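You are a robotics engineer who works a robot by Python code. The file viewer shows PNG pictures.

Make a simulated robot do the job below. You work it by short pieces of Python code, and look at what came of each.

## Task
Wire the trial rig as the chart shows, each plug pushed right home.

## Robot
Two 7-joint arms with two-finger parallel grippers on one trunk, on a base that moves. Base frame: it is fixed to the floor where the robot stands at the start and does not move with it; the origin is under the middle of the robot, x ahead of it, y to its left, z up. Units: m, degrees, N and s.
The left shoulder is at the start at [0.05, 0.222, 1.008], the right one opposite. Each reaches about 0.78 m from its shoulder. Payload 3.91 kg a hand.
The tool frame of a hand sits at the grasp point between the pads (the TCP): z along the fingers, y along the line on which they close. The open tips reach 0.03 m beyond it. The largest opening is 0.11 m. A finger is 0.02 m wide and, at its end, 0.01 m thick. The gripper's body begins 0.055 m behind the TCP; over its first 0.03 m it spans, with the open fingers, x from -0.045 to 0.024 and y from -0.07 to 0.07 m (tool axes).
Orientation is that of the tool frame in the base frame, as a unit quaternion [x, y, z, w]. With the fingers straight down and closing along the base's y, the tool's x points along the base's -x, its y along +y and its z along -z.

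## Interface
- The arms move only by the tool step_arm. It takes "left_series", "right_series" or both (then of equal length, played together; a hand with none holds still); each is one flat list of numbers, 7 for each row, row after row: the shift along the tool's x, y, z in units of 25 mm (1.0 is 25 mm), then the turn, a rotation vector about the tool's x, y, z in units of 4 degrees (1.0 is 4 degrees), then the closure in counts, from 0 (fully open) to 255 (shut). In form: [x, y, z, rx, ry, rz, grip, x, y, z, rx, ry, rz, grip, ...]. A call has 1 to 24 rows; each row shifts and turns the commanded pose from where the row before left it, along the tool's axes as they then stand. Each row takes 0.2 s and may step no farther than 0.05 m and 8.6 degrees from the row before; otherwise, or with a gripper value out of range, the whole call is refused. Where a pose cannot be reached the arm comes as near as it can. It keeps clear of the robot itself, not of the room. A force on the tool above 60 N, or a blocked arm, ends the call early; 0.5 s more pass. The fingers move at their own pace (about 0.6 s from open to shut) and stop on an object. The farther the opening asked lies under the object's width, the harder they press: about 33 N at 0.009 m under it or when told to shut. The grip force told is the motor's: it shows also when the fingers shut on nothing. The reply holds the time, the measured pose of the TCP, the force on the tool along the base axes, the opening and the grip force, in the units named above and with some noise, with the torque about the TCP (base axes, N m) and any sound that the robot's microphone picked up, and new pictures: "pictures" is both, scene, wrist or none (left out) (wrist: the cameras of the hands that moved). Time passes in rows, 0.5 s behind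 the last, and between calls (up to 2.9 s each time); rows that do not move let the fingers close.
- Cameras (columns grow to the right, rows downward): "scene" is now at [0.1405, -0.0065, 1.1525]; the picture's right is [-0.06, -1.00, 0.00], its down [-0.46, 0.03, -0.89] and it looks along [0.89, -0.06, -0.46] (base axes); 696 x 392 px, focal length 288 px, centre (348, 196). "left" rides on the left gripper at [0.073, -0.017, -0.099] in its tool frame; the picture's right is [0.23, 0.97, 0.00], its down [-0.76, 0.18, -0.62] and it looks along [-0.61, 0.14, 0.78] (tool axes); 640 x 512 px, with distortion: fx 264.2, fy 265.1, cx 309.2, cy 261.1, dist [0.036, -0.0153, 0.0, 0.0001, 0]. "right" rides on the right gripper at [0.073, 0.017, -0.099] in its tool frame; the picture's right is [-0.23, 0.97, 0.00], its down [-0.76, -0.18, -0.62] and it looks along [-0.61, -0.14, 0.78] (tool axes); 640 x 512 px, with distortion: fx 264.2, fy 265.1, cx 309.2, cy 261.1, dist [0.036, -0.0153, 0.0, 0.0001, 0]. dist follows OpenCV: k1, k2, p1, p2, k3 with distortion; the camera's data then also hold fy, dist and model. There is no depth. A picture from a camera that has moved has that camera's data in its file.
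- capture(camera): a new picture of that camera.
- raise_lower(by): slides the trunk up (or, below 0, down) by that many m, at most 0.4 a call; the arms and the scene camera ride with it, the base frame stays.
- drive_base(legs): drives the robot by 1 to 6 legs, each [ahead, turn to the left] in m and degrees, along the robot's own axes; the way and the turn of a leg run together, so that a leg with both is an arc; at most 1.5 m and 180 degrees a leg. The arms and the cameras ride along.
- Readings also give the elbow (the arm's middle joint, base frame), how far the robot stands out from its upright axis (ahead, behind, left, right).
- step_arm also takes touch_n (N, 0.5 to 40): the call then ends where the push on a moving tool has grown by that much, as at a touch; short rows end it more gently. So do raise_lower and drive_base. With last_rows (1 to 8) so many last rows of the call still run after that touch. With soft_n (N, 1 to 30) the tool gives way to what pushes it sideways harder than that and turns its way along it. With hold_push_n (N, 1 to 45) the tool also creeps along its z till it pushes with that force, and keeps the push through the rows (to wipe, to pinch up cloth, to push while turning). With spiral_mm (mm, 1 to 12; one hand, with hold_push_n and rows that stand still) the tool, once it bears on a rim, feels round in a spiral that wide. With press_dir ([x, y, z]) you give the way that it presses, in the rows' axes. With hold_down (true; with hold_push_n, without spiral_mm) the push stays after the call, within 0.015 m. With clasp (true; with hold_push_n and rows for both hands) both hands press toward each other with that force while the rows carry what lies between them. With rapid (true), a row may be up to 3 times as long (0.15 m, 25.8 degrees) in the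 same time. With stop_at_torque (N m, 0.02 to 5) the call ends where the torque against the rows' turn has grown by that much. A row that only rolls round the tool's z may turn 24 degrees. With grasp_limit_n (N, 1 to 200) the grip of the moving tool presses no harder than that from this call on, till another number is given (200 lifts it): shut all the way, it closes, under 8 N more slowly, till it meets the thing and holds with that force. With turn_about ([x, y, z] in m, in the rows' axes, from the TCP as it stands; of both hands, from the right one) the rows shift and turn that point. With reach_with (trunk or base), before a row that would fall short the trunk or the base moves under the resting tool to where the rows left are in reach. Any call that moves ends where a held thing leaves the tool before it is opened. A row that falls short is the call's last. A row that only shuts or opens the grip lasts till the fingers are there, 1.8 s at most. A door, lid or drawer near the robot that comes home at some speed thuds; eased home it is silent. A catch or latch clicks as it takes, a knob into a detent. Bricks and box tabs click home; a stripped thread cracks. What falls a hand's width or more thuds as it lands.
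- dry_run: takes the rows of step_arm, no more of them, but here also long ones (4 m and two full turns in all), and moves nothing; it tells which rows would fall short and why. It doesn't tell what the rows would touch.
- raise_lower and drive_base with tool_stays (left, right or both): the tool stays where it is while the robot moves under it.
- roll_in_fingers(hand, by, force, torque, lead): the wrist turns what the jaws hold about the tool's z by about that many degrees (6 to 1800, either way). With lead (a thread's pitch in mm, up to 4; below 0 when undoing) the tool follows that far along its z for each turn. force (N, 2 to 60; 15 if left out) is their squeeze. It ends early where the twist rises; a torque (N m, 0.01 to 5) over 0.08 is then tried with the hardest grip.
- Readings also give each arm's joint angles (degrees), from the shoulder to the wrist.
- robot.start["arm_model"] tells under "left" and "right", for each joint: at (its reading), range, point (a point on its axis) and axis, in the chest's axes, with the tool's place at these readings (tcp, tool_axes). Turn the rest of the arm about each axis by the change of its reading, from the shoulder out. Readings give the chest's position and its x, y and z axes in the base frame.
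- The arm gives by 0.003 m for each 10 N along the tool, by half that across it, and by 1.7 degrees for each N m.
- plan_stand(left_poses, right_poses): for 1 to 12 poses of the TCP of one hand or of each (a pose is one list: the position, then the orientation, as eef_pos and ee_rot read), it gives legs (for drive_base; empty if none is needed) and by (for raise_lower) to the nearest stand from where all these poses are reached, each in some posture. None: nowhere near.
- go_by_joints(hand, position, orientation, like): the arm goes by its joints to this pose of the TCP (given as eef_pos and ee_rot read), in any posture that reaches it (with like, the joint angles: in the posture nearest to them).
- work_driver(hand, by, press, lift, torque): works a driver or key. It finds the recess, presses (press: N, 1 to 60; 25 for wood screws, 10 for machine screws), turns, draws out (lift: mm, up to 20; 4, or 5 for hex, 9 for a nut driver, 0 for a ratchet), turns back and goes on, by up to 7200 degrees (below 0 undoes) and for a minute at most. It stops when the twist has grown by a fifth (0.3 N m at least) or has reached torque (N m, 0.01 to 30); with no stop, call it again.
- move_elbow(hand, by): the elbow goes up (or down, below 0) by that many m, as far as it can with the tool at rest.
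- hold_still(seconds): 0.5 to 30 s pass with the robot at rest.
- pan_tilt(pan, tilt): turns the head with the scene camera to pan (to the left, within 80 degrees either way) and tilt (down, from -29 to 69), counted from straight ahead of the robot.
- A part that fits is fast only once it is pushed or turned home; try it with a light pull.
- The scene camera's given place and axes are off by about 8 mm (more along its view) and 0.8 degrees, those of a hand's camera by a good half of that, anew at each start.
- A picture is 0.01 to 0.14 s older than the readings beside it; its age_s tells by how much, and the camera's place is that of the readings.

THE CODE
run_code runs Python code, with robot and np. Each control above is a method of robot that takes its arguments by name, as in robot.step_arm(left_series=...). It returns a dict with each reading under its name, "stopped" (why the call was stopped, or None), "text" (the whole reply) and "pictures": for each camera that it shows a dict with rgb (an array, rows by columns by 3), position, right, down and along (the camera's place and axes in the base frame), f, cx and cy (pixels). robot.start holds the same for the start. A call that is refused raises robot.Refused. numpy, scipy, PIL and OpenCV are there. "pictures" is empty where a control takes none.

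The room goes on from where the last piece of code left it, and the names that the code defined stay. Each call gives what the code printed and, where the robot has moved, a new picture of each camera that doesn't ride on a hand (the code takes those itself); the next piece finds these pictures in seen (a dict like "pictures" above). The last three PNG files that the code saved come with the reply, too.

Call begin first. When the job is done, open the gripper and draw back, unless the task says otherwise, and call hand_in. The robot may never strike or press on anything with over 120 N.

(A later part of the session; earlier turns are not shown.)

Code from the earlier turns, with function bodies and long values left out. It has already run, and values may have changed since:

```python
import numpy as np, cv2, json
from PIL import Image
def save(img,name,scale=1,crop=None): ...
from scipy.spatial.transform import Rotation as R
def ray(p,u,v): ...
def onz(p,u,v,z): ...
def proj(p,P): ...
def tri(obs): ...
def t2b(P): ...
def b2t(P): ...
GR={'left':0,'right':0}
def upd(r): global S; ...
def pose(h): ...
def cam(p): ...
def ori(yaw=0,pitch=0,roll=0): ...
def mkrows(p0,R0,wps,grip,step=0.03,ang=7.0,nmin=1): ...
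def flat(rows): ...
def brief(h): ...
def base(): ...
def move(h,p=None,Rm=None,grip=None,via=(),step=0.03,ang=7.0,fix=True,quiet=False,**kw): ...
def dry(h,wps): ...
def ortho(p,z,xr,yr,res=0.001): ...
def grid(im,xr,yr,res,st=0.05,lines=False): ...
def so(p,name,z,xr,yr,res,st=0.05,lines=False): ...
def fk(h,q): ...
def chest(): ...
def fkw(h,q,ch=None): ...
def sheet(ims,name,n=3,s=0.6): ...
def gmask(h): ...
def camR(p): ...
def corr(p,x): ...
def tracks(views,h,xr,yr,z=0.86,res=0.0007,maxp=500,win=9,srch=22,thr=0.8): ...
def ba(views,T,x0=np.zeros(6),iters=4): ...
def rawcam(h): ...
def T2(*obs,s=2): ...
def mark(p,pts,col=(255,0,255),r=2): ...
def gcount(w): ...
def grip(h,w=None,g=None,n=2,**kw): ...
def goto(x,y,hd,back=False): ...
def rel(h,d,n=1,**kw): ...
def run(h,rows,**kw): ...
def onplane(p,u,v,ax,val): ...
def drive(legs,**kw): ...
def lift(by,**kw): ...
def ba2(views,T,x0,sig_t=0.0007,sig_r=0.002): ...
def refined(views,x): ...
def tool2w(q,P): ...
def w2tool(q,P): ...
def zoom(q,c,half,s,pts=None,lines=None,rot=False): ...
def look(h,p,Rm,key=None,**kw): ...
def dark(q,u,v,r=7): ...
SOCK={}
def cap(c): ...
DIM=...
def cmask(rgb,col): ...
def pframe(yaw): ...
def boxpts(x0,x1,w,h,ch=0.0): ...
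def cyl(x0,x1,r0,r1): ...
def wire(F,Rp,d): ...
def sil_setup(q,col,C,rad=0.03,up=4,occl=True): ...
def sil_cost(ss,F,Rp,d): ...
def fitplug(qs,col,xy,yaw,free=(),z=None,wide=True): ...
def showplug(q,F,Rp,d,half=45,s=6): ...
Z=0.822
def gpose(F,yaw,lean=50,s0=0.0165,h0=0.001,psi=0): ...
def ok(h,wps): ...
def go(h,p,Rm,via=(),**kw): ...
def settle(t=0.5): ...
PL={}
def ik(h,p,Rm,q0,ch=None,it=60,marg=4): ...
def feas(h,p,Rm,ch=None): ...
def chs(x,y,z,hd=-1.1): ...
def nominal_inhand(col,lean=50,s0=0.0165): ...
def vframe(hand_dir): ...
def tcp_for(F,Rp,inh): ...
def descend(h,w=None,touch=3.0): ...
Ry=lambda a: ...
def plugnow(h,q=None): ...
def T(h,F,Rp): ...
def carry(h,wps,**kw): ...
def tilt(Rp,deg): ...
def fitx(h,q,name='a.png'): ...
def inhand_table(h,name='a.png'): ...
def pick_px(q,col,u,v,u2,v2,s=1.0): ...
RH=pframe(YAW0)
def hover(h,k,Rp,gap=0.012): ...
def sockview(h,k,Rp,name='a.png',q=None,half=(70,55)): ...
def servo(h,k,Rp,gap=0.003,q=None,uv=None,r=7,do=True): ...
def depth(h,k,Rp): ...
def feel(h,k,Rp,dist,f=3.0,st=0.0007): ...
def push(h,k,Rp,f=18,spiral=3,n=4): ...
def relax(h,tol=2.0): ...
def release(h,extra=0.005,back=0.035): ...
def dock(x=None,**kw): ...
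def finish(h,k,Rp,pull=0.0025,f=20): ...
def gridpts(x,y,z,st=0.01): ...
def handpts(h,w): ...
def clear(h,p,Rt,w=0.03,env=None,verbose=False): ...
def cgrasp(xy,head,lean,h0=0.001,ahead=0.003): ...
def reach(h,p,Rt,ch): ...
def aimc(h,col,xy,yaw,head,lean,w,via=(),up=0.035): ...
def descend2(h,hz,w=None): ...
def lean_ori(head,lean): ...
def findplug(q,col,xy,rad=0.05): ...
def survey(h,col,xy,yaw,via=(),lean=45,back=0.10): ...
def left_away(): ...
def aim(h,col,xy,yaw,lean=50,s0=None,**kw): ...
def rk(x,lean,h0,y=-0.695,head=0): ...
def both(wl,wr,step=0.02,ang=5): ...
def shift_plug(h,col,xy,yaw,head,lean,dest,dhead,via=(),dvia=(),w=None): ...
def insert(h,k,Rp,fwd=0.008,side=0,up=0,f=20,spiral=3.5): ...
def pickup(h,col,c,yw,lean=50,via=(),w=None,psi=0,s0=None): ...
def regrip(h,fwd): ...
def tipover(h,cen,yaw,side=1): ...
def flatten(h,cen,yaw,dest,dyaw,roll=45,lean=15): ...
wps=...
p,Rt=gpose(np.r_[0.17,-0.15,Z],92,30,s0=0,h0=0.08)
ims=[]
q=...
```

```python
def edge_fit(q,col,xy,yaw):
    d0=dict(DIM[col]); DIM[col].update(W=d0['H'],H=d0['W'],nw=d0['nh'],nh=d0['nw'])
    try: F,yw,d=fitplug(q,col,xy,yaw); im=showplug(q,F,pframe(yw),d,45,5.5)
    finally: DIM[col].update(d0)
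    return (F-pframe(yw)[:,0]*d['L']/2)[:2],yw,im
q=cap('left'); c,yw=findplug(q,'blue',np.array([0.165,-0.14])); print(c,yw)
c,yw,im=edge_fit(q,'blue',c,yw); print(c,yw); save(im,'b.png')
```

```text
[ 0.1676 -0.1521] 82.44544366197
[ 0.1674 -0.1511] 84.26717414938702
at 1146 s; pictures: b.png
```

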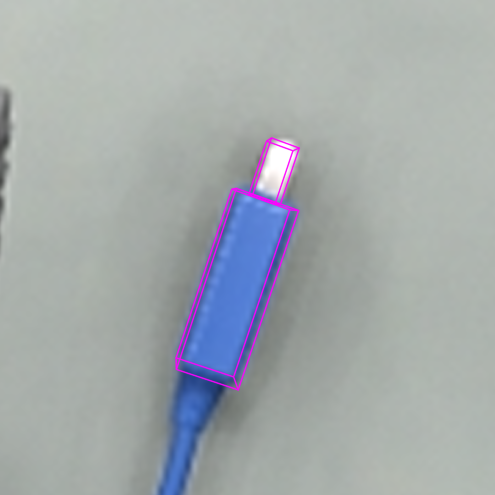

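```python
q=flatten('left',c,yw,np.array([0.172,-0.15]),88,roll=47)
save(zoom(q,proj(q,np.r_[0.17,-0.15,Z]),(107,80),4),'a.png')
```

```text
held 0.0089
(0.0119, 'body', 'table')
DRY: left hand would fall short: row 4 (row 4: joint 5, 7 at its end (1 is at the shoulder); short by 0.006 m and 1.0 degrees; another posture of the arm reaches the last pose; with reach_with the robot looks for a place from which the rows are in reach)
Traceback (most recent call last):
  File "code142", line 1, in <module>
    q=flatten('left',c,yw,np.array([0.172,-0.15]),88,roll=47)
  File "code127", line 10, in flatten
    go(h,*wps[-1],via=wps[:-1],quiet=True,step=0.015,ang=5,fix=False)
    ~~^^^^^^^^^^^^^^^^^^^^^^^^^^^^^^^^^^^^^^^^^^^^^^^^^^^^^^^^^^^^^^^
  File "code42", line 14, in go
    if not ok(h,list(via)+[(p,Rm)]): raise RuntimeError('not in reach')
                                     ^^^^^^^^^^^^^^^^^^^^^^^^^^^^^^^^^^
RuntimeError: not in reach
at 1153 s; pictures: scene
```

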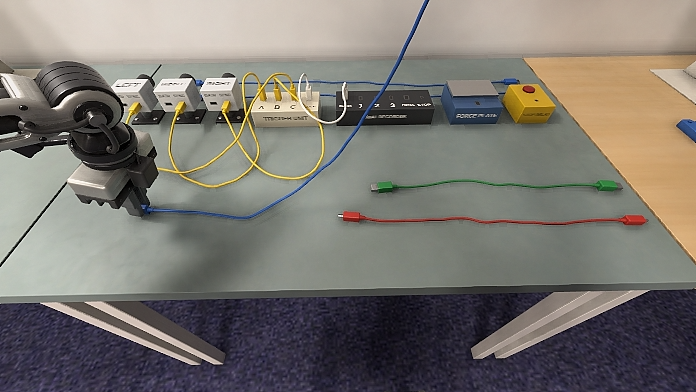

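```python
h='left'; C=np.r_[c,Z+0.0085]; p,Rt=pose(h); ih=(Rt.T@(C-p),Rt.T@pframe(yw))
def rollway(dest,dyaw,roll):
    Rr2=pframe(dyaw)@R.from_euler('x',roll,degrees=True).as_matrix()
    return [tcp_for(C+[0,0,0.015],pframe(yw),ih),tcp_for(np.r_[dest,Z+0.025],pframe(dyaw),ih),tcp_for(np.r_[dest,Z+0.022],Rr2,ih),tcp_for(np.r_[dest,Z+0.0165],Rr2,ih)]
for dest,dyaw in [([0.19,-0.14],92),([0.19,-0.135],100),([0.2,-0.13],105),([0.21,-0.14],95)]:
    print(dest,dyaw,dry(h,rollway(dest,dyaw,-47))[:150])
```

```text
[0.19, -0.14] 92 every row is in reach
[0.19, -0.135] 100 every row is in reach
[0.2, -0.13] 105 every row is in reach
[0.21, -0.14] 95 every row is in reach
at 1153 s; pictures: scene
```

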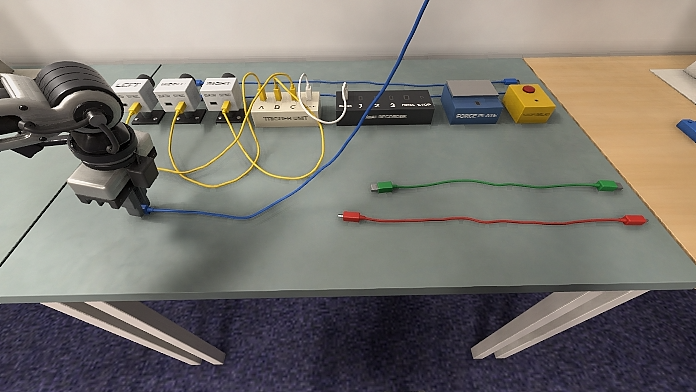

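```python
dest=np.array([0.19,-0.14]); dyaw=90; wps=rollway(dest,dyaw,-47)
go(h,*wps[-1],via=wps[:-1],quiet=False,step=0.012,ang=5,fix=False)
settle(); q0=cap(h)
grip(h,0.017,n=3); settle(); q1=cap(h); p,Rt=pose(h); go(h,p-Rt[:,2]*0.03,Rt,quiet=True,fix=False,step=0.008)
settle(); q2=cap(h)
GR[h]=gcount(0.06); p,Rt=gpose(np.r_[dest,Z],dyaw,35,s0=0,h0=0.07); go(h,p,Rt,quiet=True,fix=False); settle(); q3=cap(h)
C=np.r_[dest,Z+0.008]
save(np.vstack([np.hstack([zoom(q,proj(q,C),(80,60),4) for q in qq]) for qq in ((q0,q1),(q2,q3))]),'a.png')
```

```text
left p=[ 0.1691 -0.1505  0.856 ] z=[ 0.7067  0.257  -0.6592] y=[ 0.6824 -0.0012  0.731 ] F=[ 0.4331  0.559  -0.2   ] open=0.0089 gf=32.7 q=[74.5, 78.7, -104.5, 128.6, -164.7, 65.9, 173.6] elb=[-0.1295  0.0105  1.0887]
at 1164 s; pictures: scene, a.png
```

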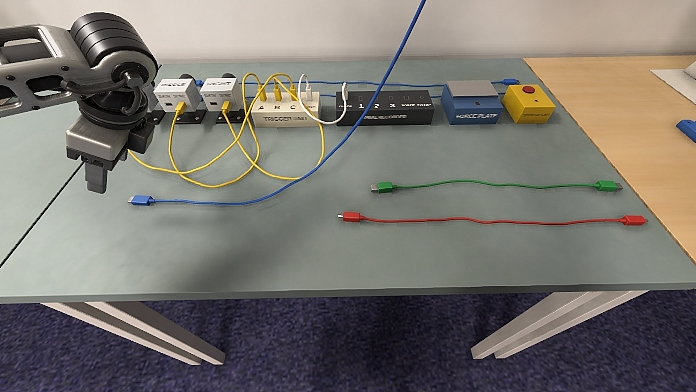

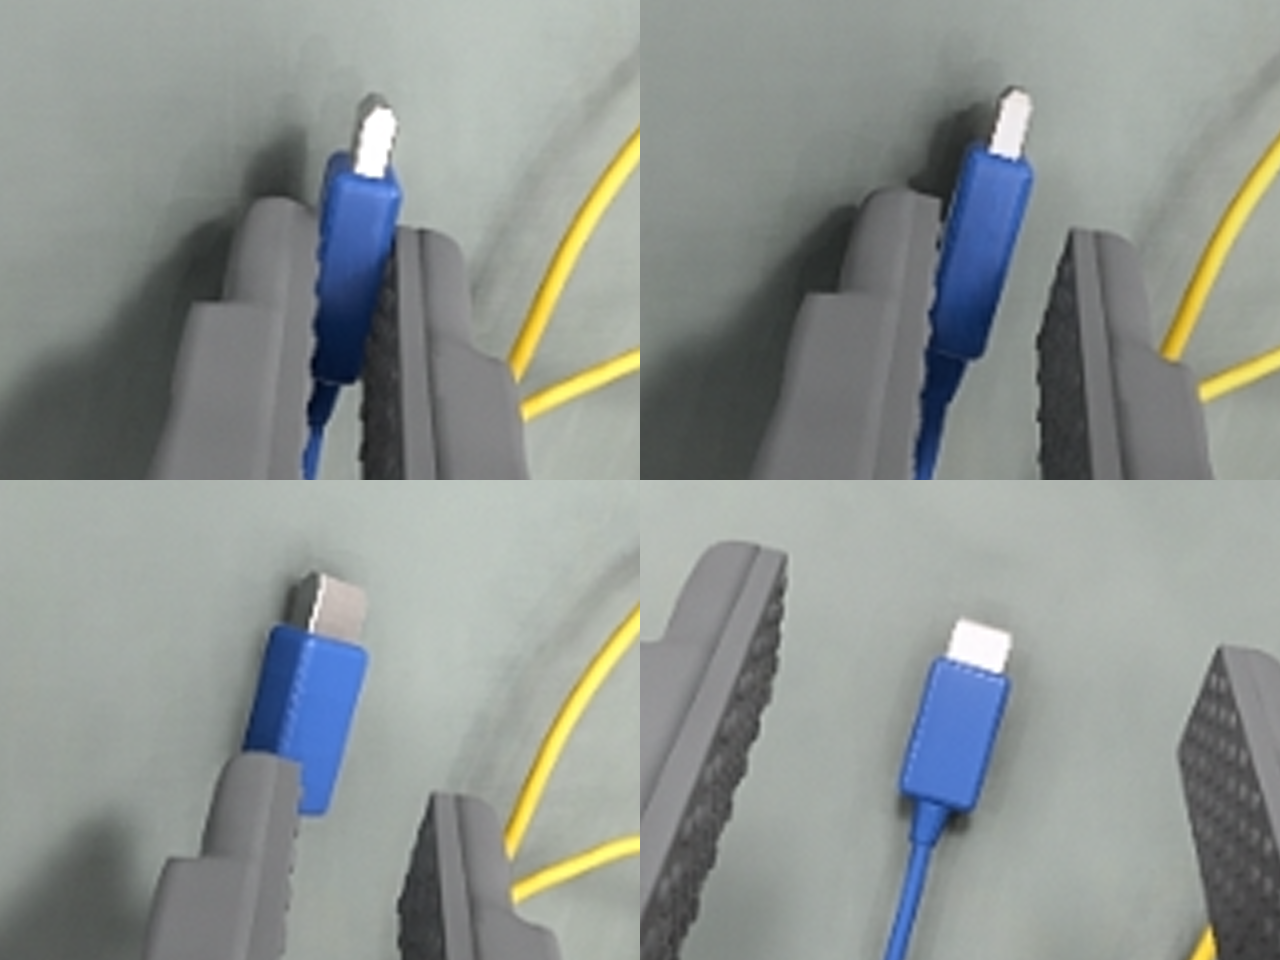

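```python
c,yw=findplug(q3,'blue',dest); F,yw,_=fitplug(q3,'blue',c,yw); c=(F-pframe(yw)[:,0]*0.0145)[:2]; print(c,yw)
p,Rt=gpose(F,yw,50,0.0175); print(dry('left',[(p-Rt[:,2]*0.035,Rt),(p+[0,0,0.02],Rt),(p,Rt)]))
```

```text
[ 0.1893 -0.1439] 84.89656045055278
every row is in reach
at 1164 s; pictures: scene
```

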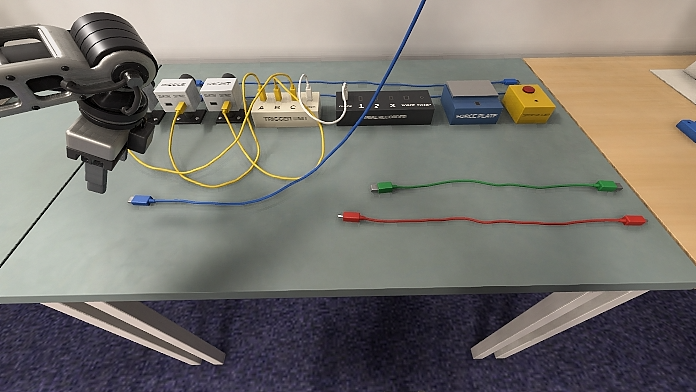

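```python
q=pickup('left','blue',c,yw,s0=0.018)
```

```text
plug [ 0.1902 -0.1296  0.827 ] 85.0
left p=[ 0.1842 -0.1902  0.8711] z=[ 0.0723  0.7665 -0.6381] y=[ 0.9958 -0.091   0.0036] F=[ 0.2288  1.0572 -0.4   ] open=0.0306 gf=0.1 q=[91.8, 38.4, -115.7, 100.6, -118.3, 109.6, 150.1] elb=[ 0.0385 -0.1092  1.1084]
  !! stopped in row 11 (left hand): the force on the tool changed by as much as was asked; the commanded pose now lies on the row's line, as far along as the tool got []
table at [ 1.2775 -0.7984 -1.7227] [-0.2806  0.1458  0.3   ]
now [ 1.179  -2.5649 -1.1227] [-0.0792 -0.0907  0.39  ]
in hand F [ 5.784  -0.1477 41.6466] axis [0.6449 0.     0.7642] open 0.0159 gf 33.1
left p=[ 0.1884 -0.1663  0.8475] z=[ 0.0587  0.7618 -0.6451] y=[ 0.9965 -0.0837 -0.0081] F=[ 0.5656 -0.0089  1.1   ] open=0.0159 gf=33.1 q=[89.6, 41.1, -117.0, 98.4, -121.5, 105.5, 147.7] elb=[ 0.0324 -0.0968  1.1044]
front face ahead of finger corner 6.564045972271098
at 1175 s; pictures: scene, a.png
```

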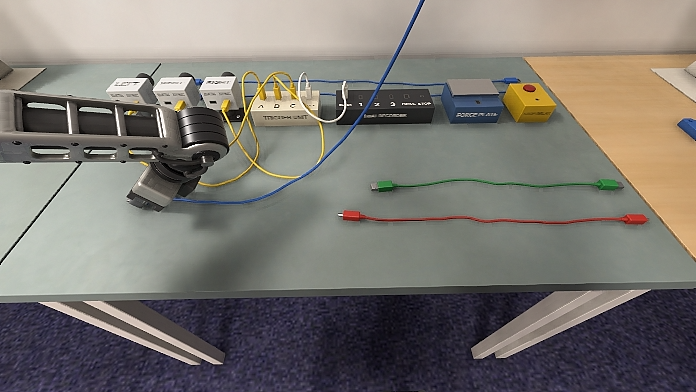

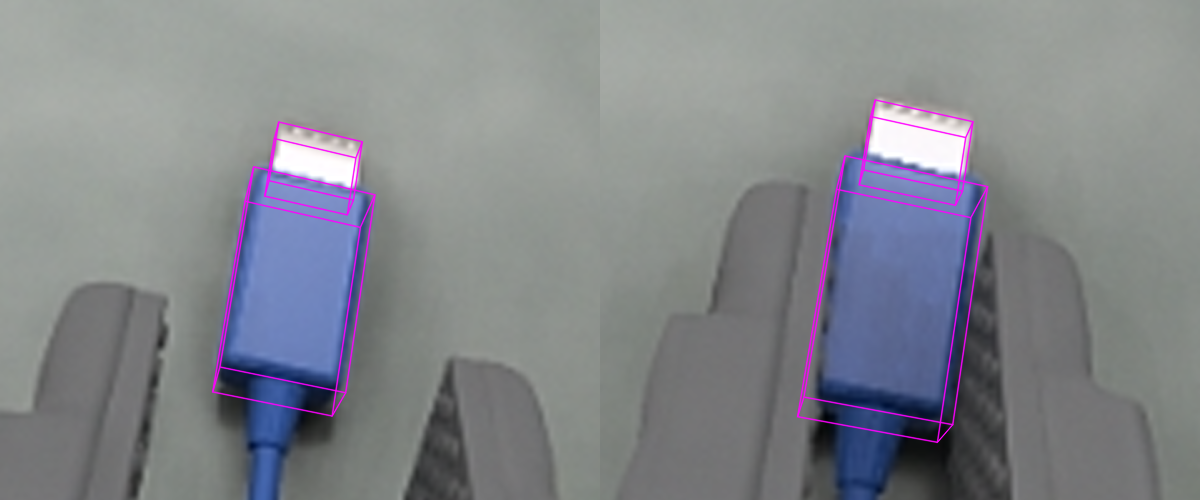

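```python
carry('left',[(np.array([0.19,-0.128,0.86]),pframe(85))],step=0.012)
carry('right',[(np.array([0.22,-0.75,1.19]),tilt(pframe(-70),-22)),(np.array([0.24,-0.82,1.05]),tilt(pframe(-72),-10)),(np.array([0.25,-0.84,0.96]),pframe(-70))],step=0.02)
both([(np.array([0.25,-0.15,0.90]),pframe(55))],[(np.array([0.27,-0.80,0.93]),pframe(-55))])
```

```text
left p=[ 0.186  -0.1645  0.8849] z=[ 0.0615  0.7623 -0.6443] y=[ 0.9962 -0.0869 -0.0076] F=[-0.1325  0.5678  0.2   ] open=0.0159 gf=34.0 q=[93.7, 43.4, -115.3, 101.9, -119.7, 109.1, 145.6] elb=[ 0.0251 -0.0885  1.1211]
right p=[ 0.2376 -0.8083  0.9818] z=[ 0.2709 -0.7174 -0.6418] y=[-0.9386 -0.3449 -0.0106] F=[-0.422   0.1481 -0.4   ] open=0.0158 gf=33.1 q=[117.9, 31.5, -130.4, 99.0, -108.8, 94.4, 131.0] elb=[ 0.0131 -0.8663  1.2255]
left p=[ 0.2297 -0.1772  0.9208] z=[ 0.4382  0.6263 -0.6448] y=[ 0.8164 -0.5774 -0.006 ] F=[-0.2895 -0.4198 -0.6   ] open=0.0158 gf=33.4 q=[101.4, 48.9, -117.9, 111.3, -133.0, 95.7, 122.7] elb=[-0.001  -0.0655  1.1471]
right p=[ 0.2491 -0.7709  0.955 ] z=[ 0.432  -0.6312 -0.6442] y=[-0.8247 -0.5656  0.0012] F=[ 0.4087 -0.9965 -1.    ] open=0.0158 gf=33.2 q=[113.0, 30.9, -127.2, 103.0, -118.0, 89.9, 127.1] elb=[ 0.0199 -0.8652  1.2058]
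at 1183 s; pictures: scene
```

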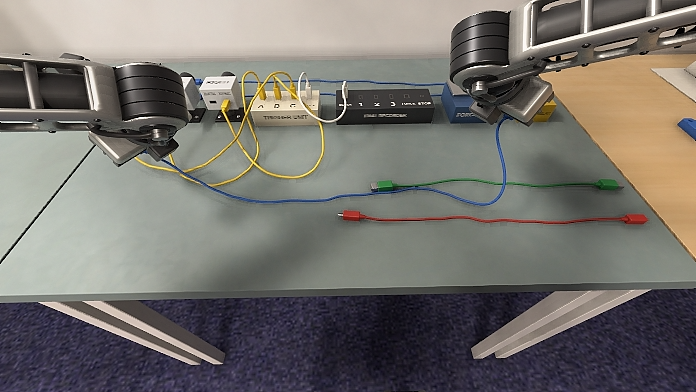

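```python
both([(np.array([0.31,-0.19,0.91]),pframe(20)),(np.array([0.355,-0.228,0.895]),RH)],[(np.array([0.29,-0.77,0.93]),pframe(-35)),(np.array([0.31,-0.74,0.93]),pframe(-20))])
settle(); q=cap('left'); save(q,'a.png',2,(0,0,640,360))
```

```text
left p=[ 0.3208 -0.2256  0.9171] z=[ 0.7658 -0.0064 -0.6431] y=[-0.0145 -0.9999 -0.0073] F=[ 0.2132  0.0674 -0.6   ] open=0.0158 gf=33.0 q=[105.0, 54.9, -123.8, 103.3, -141.2, 42.4, 79.6] elb=[-0.0226 -0.0464  1.1474]
right p=[ 0.2755 -0.7279  0.9528] z=[ 0.7252 -0.2531 -0.6403] y=[-0.3389 -0.9408 -0.0119] F=[-0.1414  0.0022 -0.2   ] open=0.0158 gf=33.0 q=[113.1, 39.9, -126.3, 111.6, -135.2, 67.8, 106.1] elb=[-0.0033 -0.9035  1.1959]
at 1186 s; pictures: scene, a.png
```

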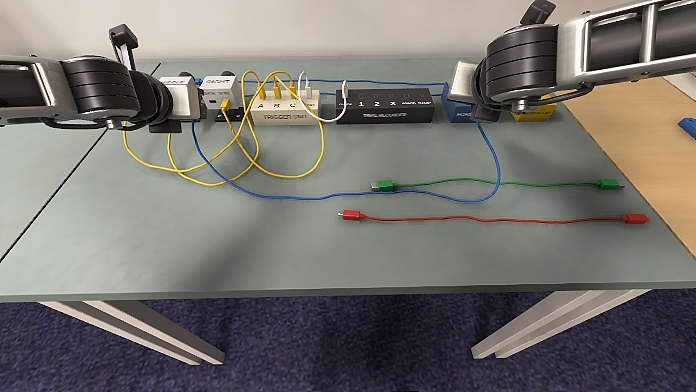

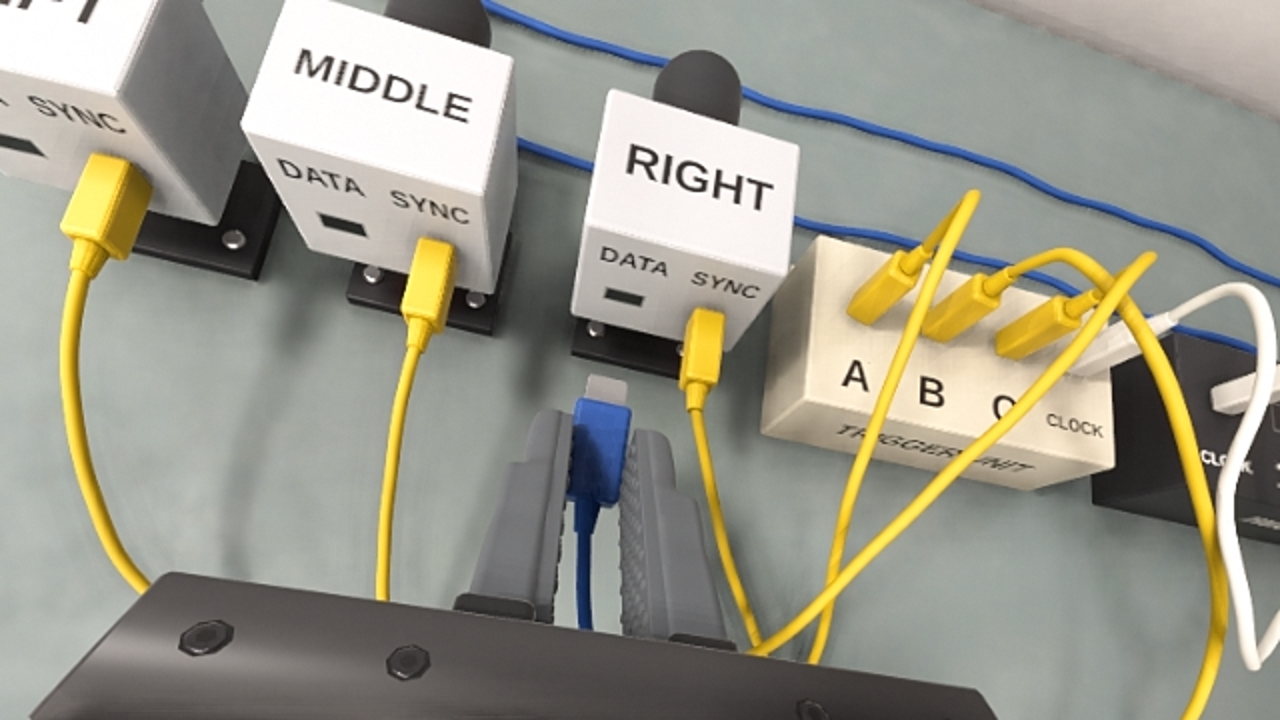

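```python
print(SOCK['RS'],SOCK['RD'])
carry('left',[hover('left','RD',RH,0.010)],step=0.006,fix=True,touch_n=4)
q=sockview('left','RD',RH); e=servo('left','RD',RH,q=q,do=False)
```

```text
[ 0.409  -0.261   0.8744] [ 0.4096 -0.23    0.8744]
left p=[ 0.3543 -0.2293  0.8966] z=[ 0.761  -0.0098 -0.6487] y=[-0.0199 -0.9998 -0.0083] F=[ 0.2088 -0.2154 -0.4   ] open=0.0158 gf=32.4 q=[101.3, 48.6, -124.1, 92.8, -139.2, 36.9, 78.7] elb=[ 0.0032 -0.0685  1.1423]
hole-map [-0.     -0.5701 -2.1257]  shift(axis,side,up) [ 8.1763 -0.9304 -1.0428]  tilt [ 0.2  0.3 -0.1]
at 1190 s; pictures: scene, a.png
```

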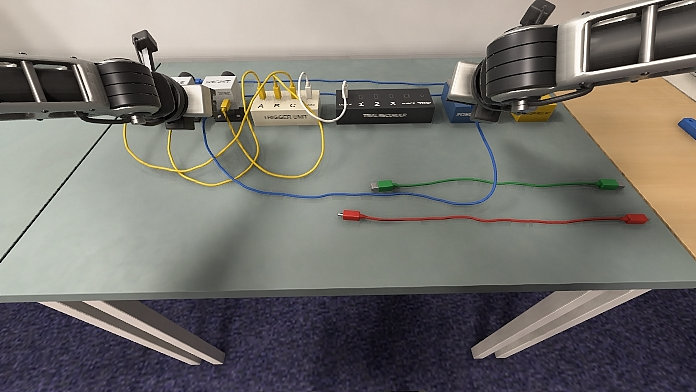

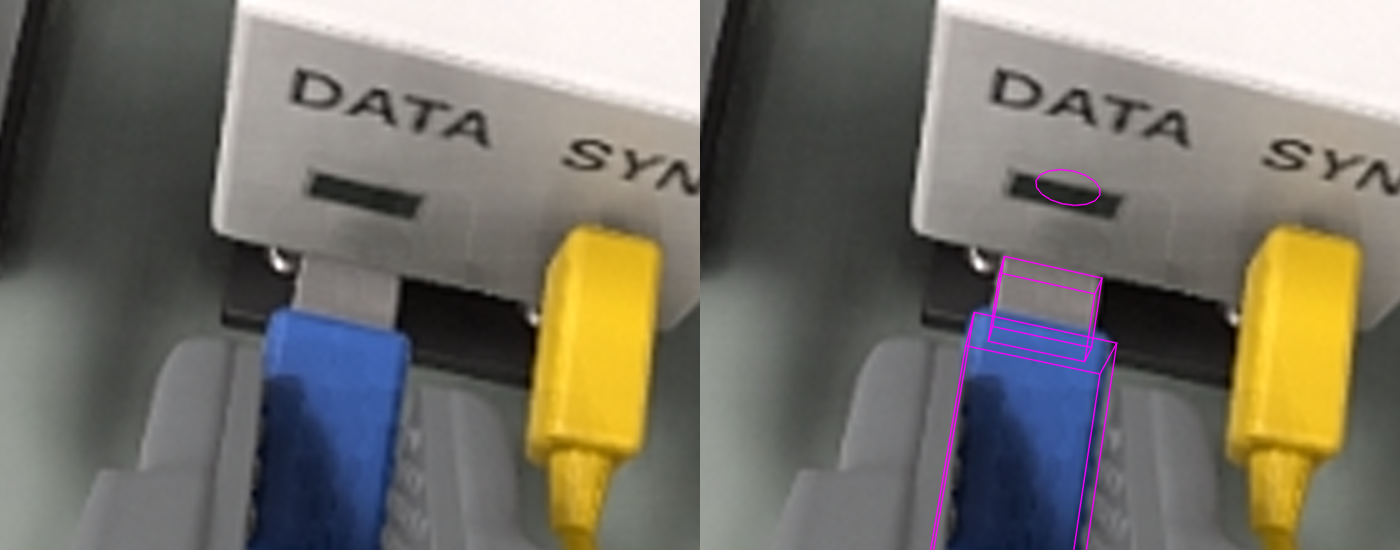

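```python
rel('left',RH@[0.007,-0.0011,-0.0006],n=4,touch_n=4)
q=sockview('left','RD',RH,half=(45,35)); e=servo('left','RD',RH,q=q,do=False,r=10)
im=np.array(Image.open('a.png')); save(im,'a.png',1.5)
```

```text
hole-map [0.     0.4168 0.7554]  shift(axis,side,up) [0.6927 0.236  0.6087]  tilt [ 0.2  0.3 -0.2]
at 1191 s; pictures: scene, a.png
```

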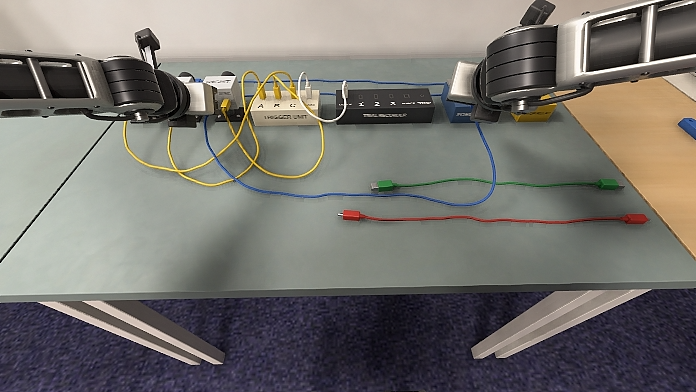

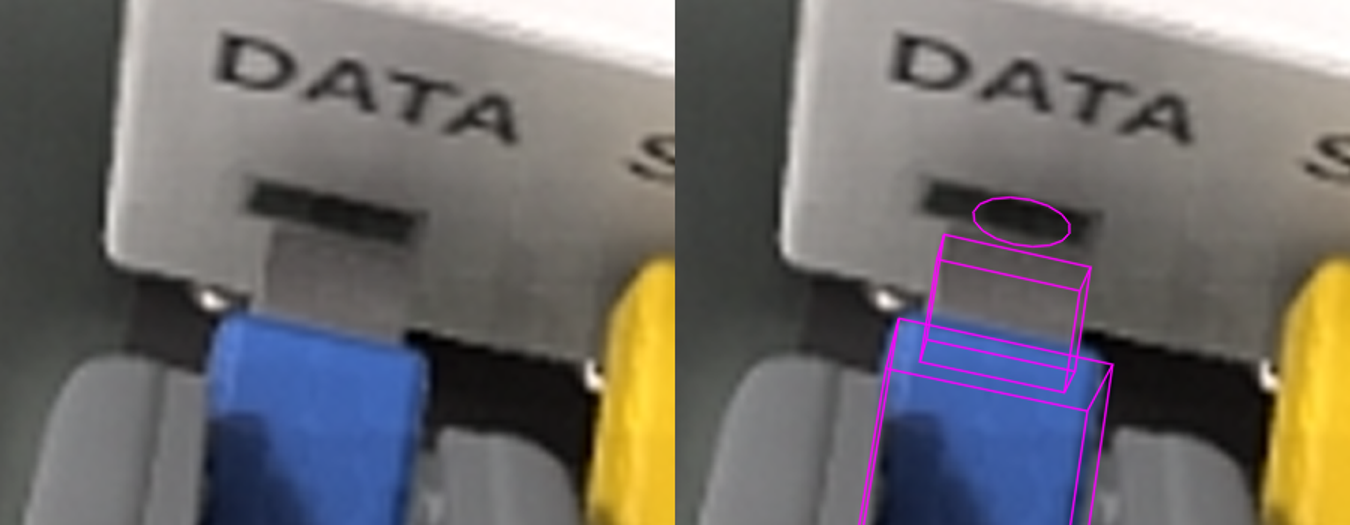

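```python
def insert(h,k,Rp,fwd=0.008,side=0,up=0,f=20,spiral=3.0):
    N=DIM[PL[h]['col']]['N']
    rel(h,Rp@[fwd,side,up],n=4,touch_n=4); settle(); d=depth(h,k,Rp)
    r=rel(h,Rp[:,0]*(N*0.6-d),n=12,touch_n=3.5); settle(); d=depth(h,k,Rp); txt=r['text']
    if r['stopped'] and d<0.003:
        print('on the rim: search'); r=push(h,k,Rp,f=f,spiral=spiral)
    else:
        print('in the hole: push'); r=push(h,k,Rp,f=f,spiral=0,n=18)
    txt+=r['text']; snap='snap' in txt or 'click' in txt
    q=sockview(h,k,Rp); d=depth(h,k,Rp); return snap,d
print(insert('left','RD',RH,fwd=0.001,side=0.0005,up=0.0003))
```

```text
tip rel socket [-2.8 -0.8 -1. ] force [ 0.1  0.2 -0.4] M [ 0.   -0.03  0.  ] open 0.0158
  !! stopped in row 7 (left hand): the force on the tool changed by as much as was asked; the commanded pose now lies on the row's line, as far along as the tool got []
tip rel socket [ 0.2  0.1 -0.4] force [-0.2  0.7  1.8] M [ 0.06 -0.11  0.09] open 0.0158
on the rim: search
  !! stopped in row 4 (left hand): it sank and bears again, or is held from two sides; the commanded pose is now the measured one ['the left tool went since the first touch: [0.0053, 0.0066, 0.0027]', 'heard: snap']
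stopped in row 4 (left hand): it sank and bears again, or is held from two sides; the commanded pose is now the measured one
tip rel socket [ 5.8  0.5 -0.6] force [-8.7  1.4  2.4] M [-0.04 -0.09  0.08] open 0.0158
tip rel socket [ 5.8  0.5 -0.6] force [-3.6  2.   4.1] M [-0.02 -0.06  0.09] open 0.0158
(True, np.float64(0.005760559828966536))
at 1199 s; pictures: scene, a.png
```

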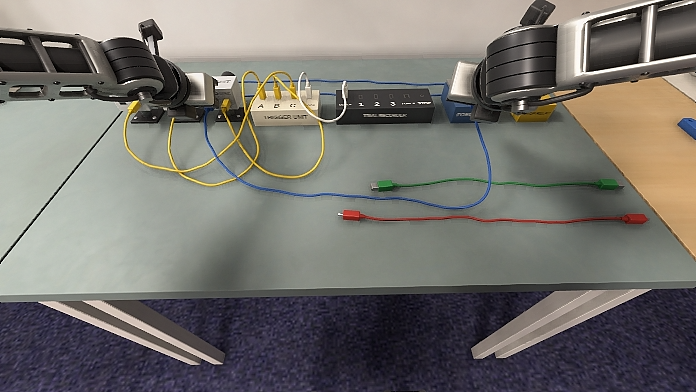

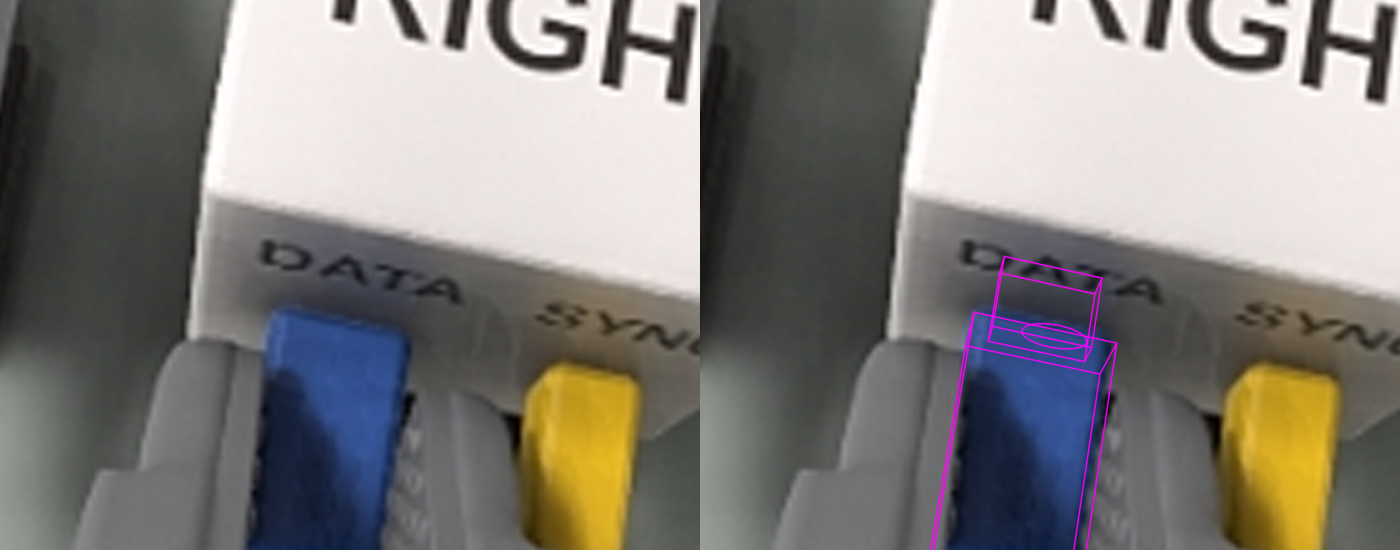

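```python
q=finish('left','RD',RH); save(zoom(q,proj(q,SOCK['RD']),(90,60),6),'a.png')
```

```text
tip rel socket [ 5.8  0.5 -0.6] force [-3.6  2.   4.1] M [-0.02 -0.06  0.09] open 0.0158
pull: tip rel socket [ 5.8  0.5 -0.6] force [2.3 0.5 2.4] M [ 0.03 -0.17  0.04] open 0.0158
tip rel socket [ 5.8  0.6 -1.1] force [-17.    1.3   6.3] M [0.03 0.23 0.03] open 0.0158
press: tip rel socket [ 5.8  0.6 -1.2] force [-19.9   1.2   6.7] M [0.02 0.18 0.08] open 0.0158
relaxed [-3.  -0.6 -0.8]
open 0.0216 [ 0.1 -0.3 -0.2]
at 1211 s; pictures: scene, a.png
```

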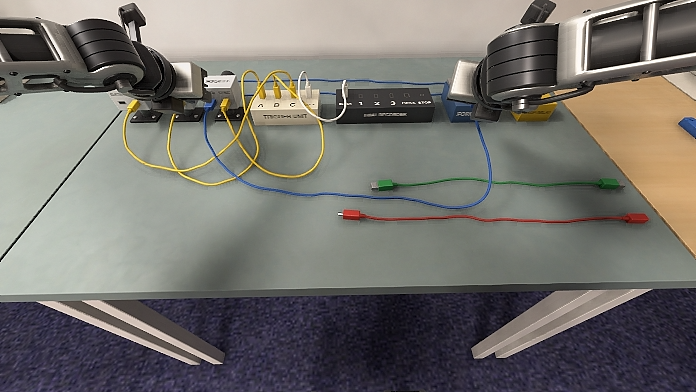

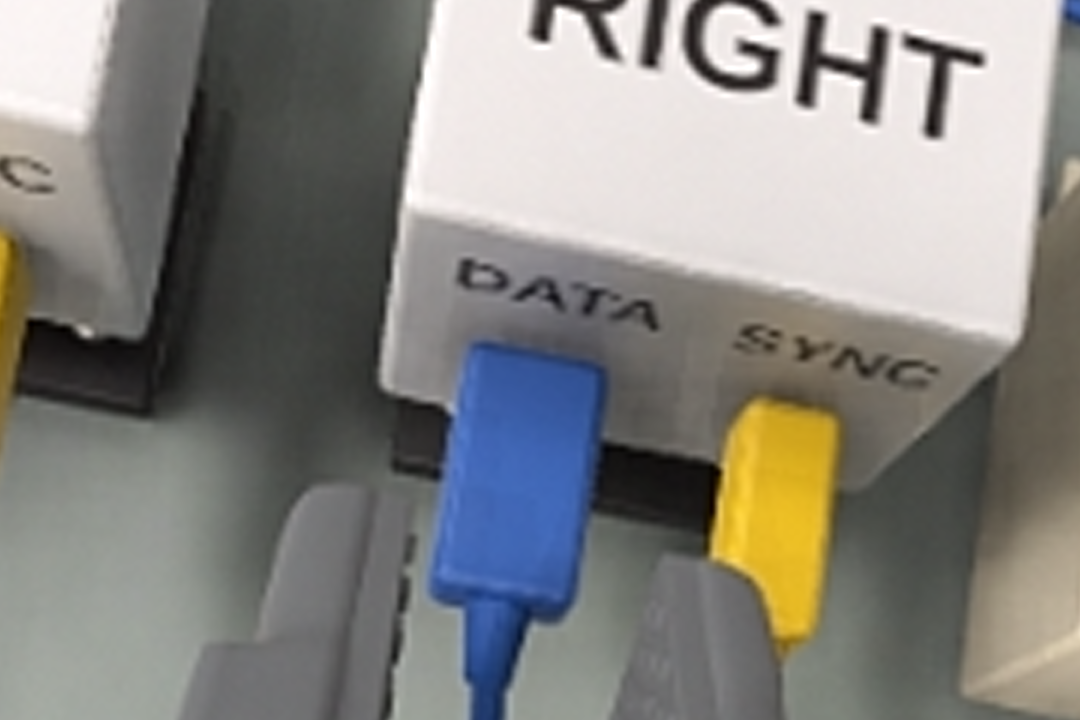

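```python
def camat(h,cp,Rt):
    off=np.array([0.073,-0.017 if h=='left' else 0.017,-0.099]); return np.array(cp)-Rt@off,Rt
h='left'; p_,R_=pose(h); go(h,p_+[-0.01,0,0.07],R_,fix=False,quiet=True,step=0.02); GR[h]=0
p,Rt=camat(h,[0.407,-0.225,1.09],lean_ori(0,25)); print(clear(h,p,Rt,0.11)); 
go(h,p,Rt,fix=False); settle(); q=cap(h); print(q['position'])
save(zoom(q,proj(q,SOCK['RD']+[0,-0.01,0]),(60,40),10),'a.png')
```

```text
(0.0337, 'finger', 'camM')
left p=[ 0.382  -0.2446  0.9704] z=[ 0.4207  0.0016 -0.9072] y=[-0.0015 -1.     -0.0025] F=[-0.7788 -0.0585 -0.2   ] open=0.1098 gf=0.1 q=[107.0, 34.5, -115.0, 65.4, -84.0, 60.9, 32.1] elb=[ 0.0413 -0.1291  1.173 ]
[ 0.408  -0.231   1.0976]
at 1214 s; pictures: scene, a.png
```

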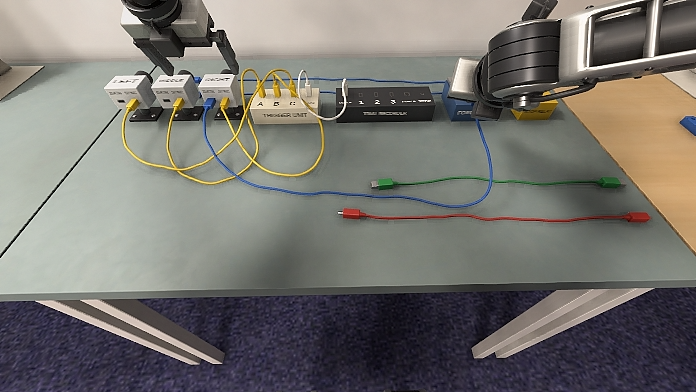

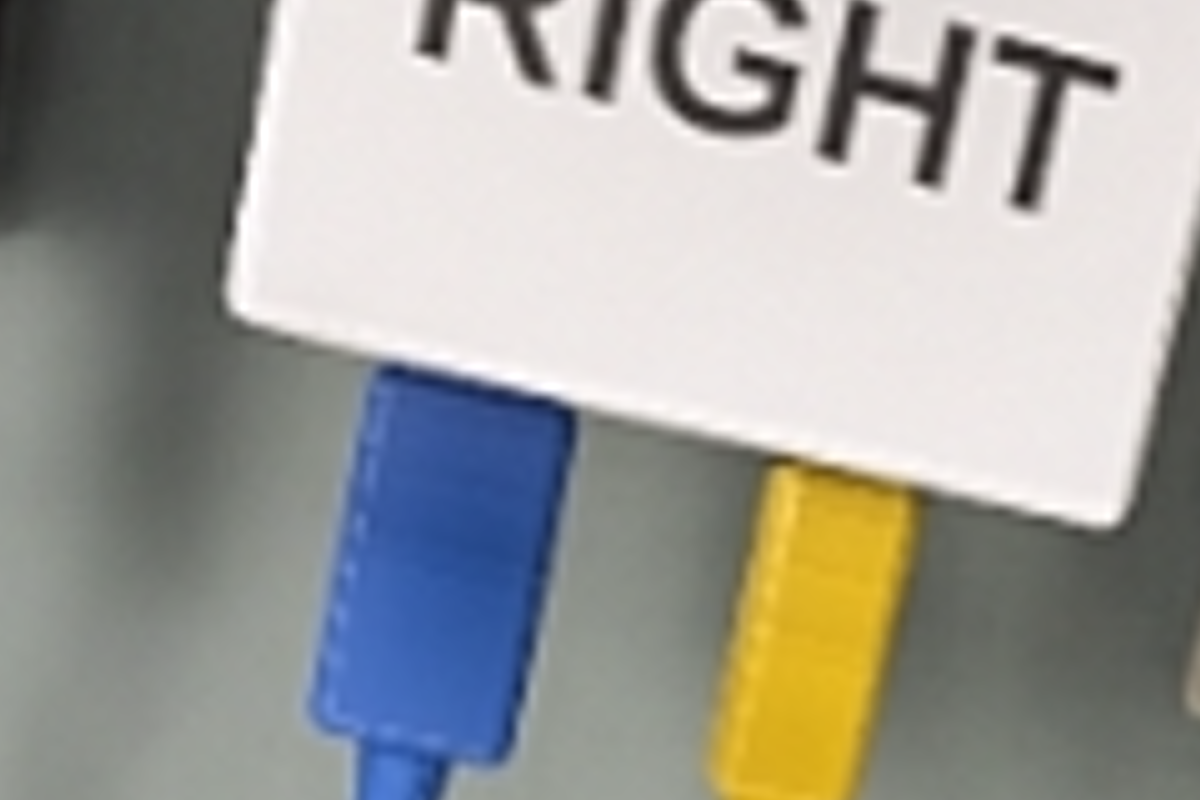

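```python
go('left',[0.2,-0.06,1.08],ori(0,0),fix=False,quiet=True)
dock(tool_stays='right'); print(base())
RV=vframe(-90)
Fh,_=hover('right','D1',RV,0.045)
wps=[(np.array([0.34,-0.70,0.95]),tilt(pframe(-35),40)),(np.array([0.38,-0.63,0.94]),tilt(pframe(-70),70)),(Fh+[0,-0.02,0],RV)]
print(dry('right',[T('right',*w) for w in wps]+[T('right',*hover('right','D1',RV,-0.009))]))
print(RV, tilt(pframe(-70),70))
```

```text
base [-0.1469 -0.5026] -1.3 1.1111 dt 2.8 []
base [-0.1348 -0.4994] -1.4 1.1098 dt 0.8 []
(array([-0.1348, -0.4994]), np.float64(-1.3999999999999986), 1.1098)
every row is in reach
[[ 0.      0.9998 -0.0192]
 [ 0.     -0.0192 -0.9998]
 [-1.      0.      0.    ]] [[ 0.117   0.9397  0.3214]
 [-0.3214  0.342  -0.883 ]
 [-0.9397  0.      0.342 ]]
at 1223 s; pictures: scene
```

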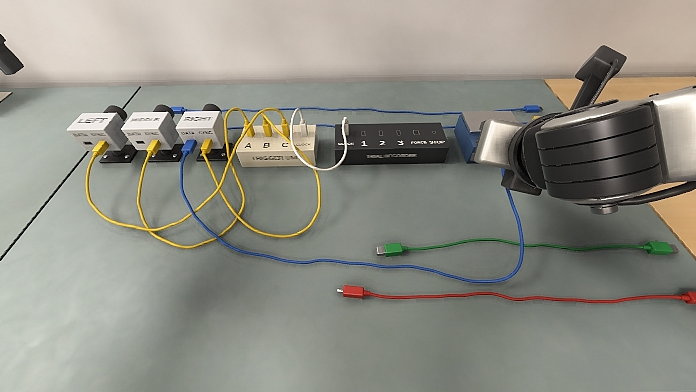

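```python
for w in wps+[hover('right','D1',RV,-0.009)]: print(clear('right',*T('right',*w),0.02))
carry('right',wps,step=0.02)
settle(); q=cap('right'); save(q,'a.png',2,(0,0,640,360))
```

```text
(0.105, 'finger', 'plate')
(0.0878, 'finger', 'rec')
(0.0603, 'finger', 'rec')
(0.0063, 'finger', 'rec')
right p=[ 0.4287 -0.5867  0.9509] z=[ 0.0171  0.64   -0.7682] y=[-0.9996  0.0271  0.0003] F=[ 0.02    1.2726 -0.2   ] open=0.0158 gf=33.3 q=[92.5, 28.2, -98.0, 64.0, -49.6, 63.9, 115.6] elb=[ 0.1757 -0.8511  1.1198]
at 1228 s; pictures: scene, a.png
```

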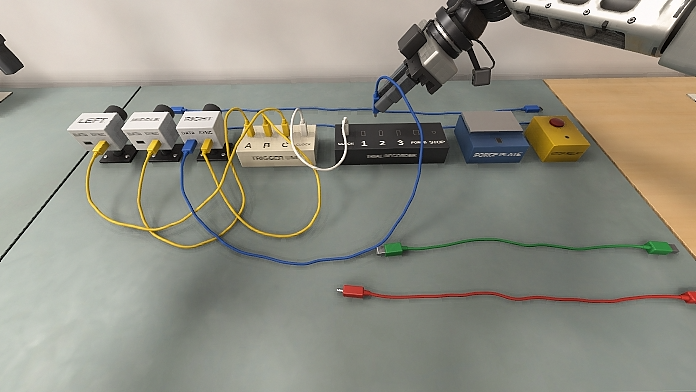

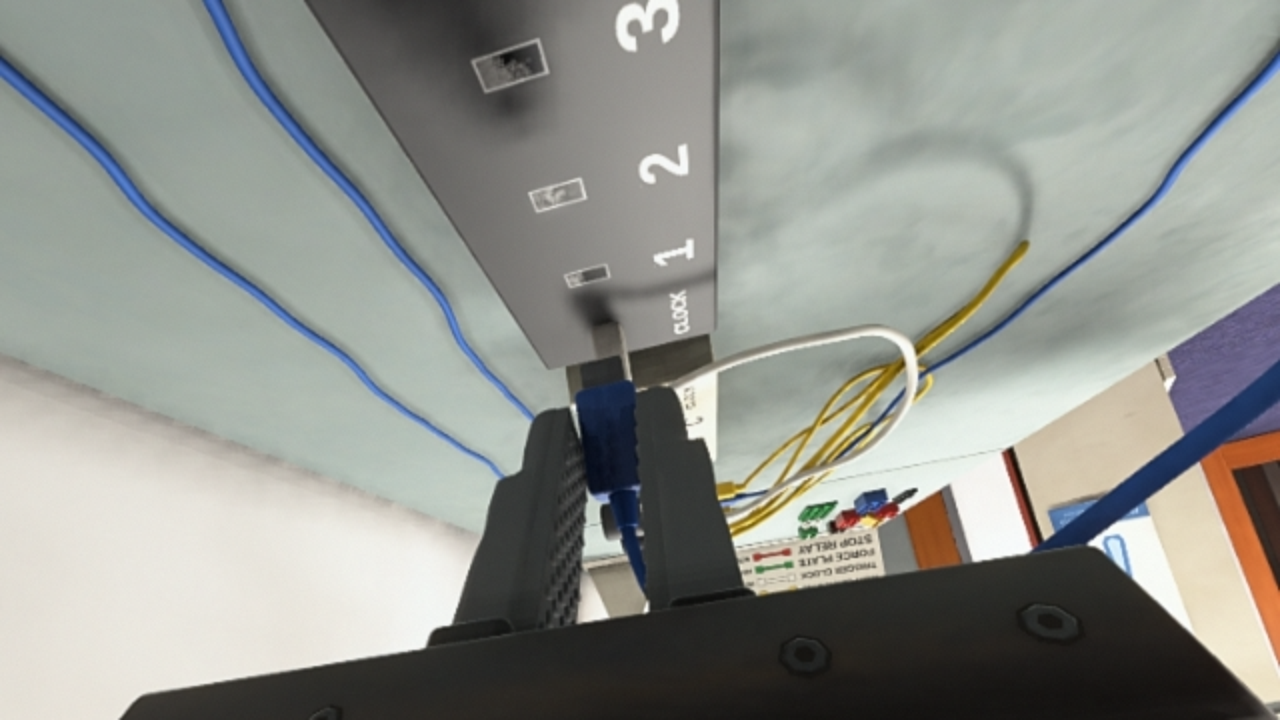

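```python
carry('right',[hover('right','D1',RV,0.035),hover('right','D1',RV,0.009)],step=0.006,fix=True,touch_n=4)
def bright(q,u,v,r=(22,9)):
    g=q['rgb'].astype(float).mean(2); x0,y0=int(u-r[0]),int(v-r[1]); w=g[y0:y0+2*r[1]+1,x0:x0+2*r[0]+1]
    w=cv2.resize(w,None,fx=4,fy=4,interpolation=cv2.INTER_CUBIC); t=(np.median(w)+w.max())/2
    pts=np.argwhere(w>t)[:,::-1].astype(np.float32); (cx,cy),sz,a=cv2.minAreaRect(pts); print('rim',np.array(sz)/4,a)
    return x0+(cx+0.5)/4-0.5,y0+(cy+0.5)/4-0.5
q=sockview('right','D1',RV,half=(55,45)); print(proj(q,SOCK['D1']))
im=np.array(Image.open('a.png')); save(im,'a.png',1.25)
```

```text
right p=[ 0.4302 -0.5677  0.916 ] z=[ 0.0136  0.639  -0.7691] y=[-0.9997  0.0259  0.0038] F=[ 0.7048 -0.1525 -0.1   ] open=0.0158 gf=33.5 q=[88.9, 24.9, -98.5, 61.5, -50.4, 61.0, 114.5] elb=[ 0.1821 -0.8395  1.1034]
[297.7339 171.4379]
at 1232 s; pictures: scene, a.png
```

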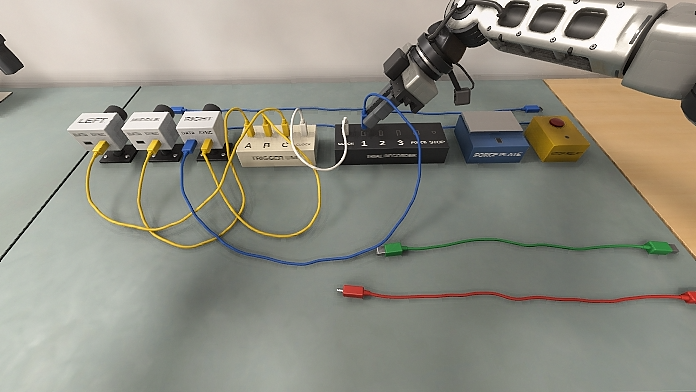

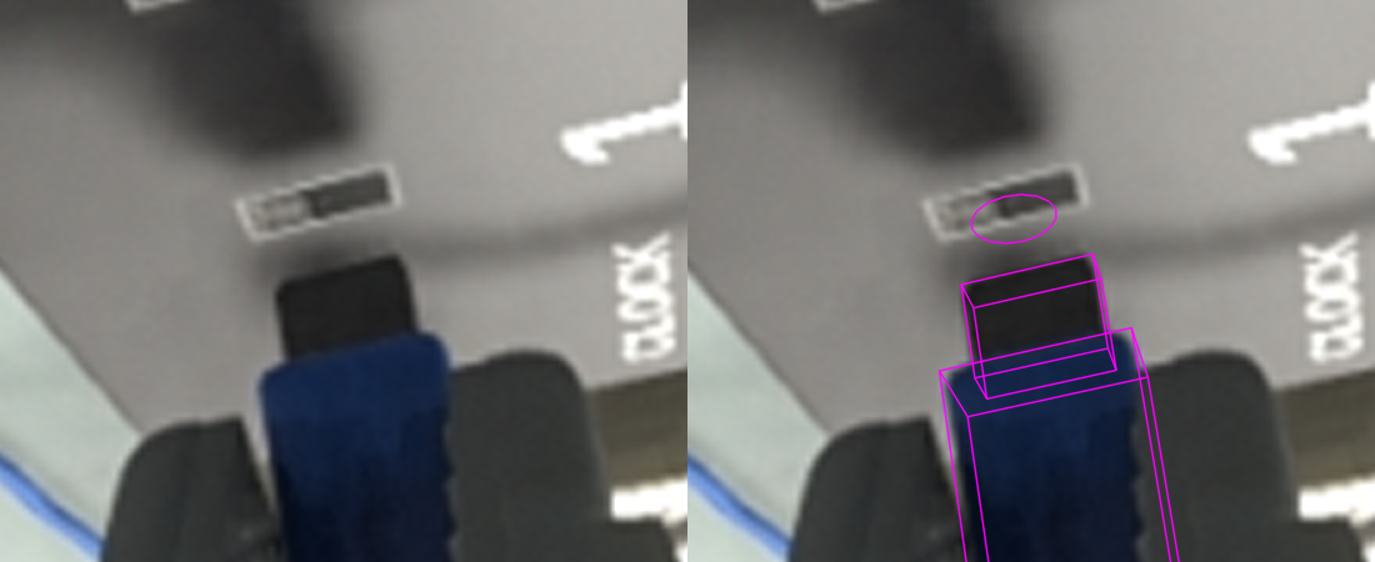

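```python
uv=bright(q,297,169,(16,8)); print(uv)
e=servo('right','D1',RV,q=q,uv=(296.4,168.8),do=True)
q=sockview('right','D1',RV,half=(45,35)); print(proj(q,SOCK['D1']))
im=np.array(Image.open('a.png')); save(im,'a.png',1.5)
```

```text
rim [ 8.0164 31.45  ] 76.75948333740234
(298.946720123291, 167.9610652923584)
hole-map [0.     0.114  2.9528]  shift(axis,side,up) [5.0574 1.23   0.1314]  tilt [ 0.  -0.1 -0.2]
[298.4209 176.7627]
at 1233 s; pictures: scene, a.png
```

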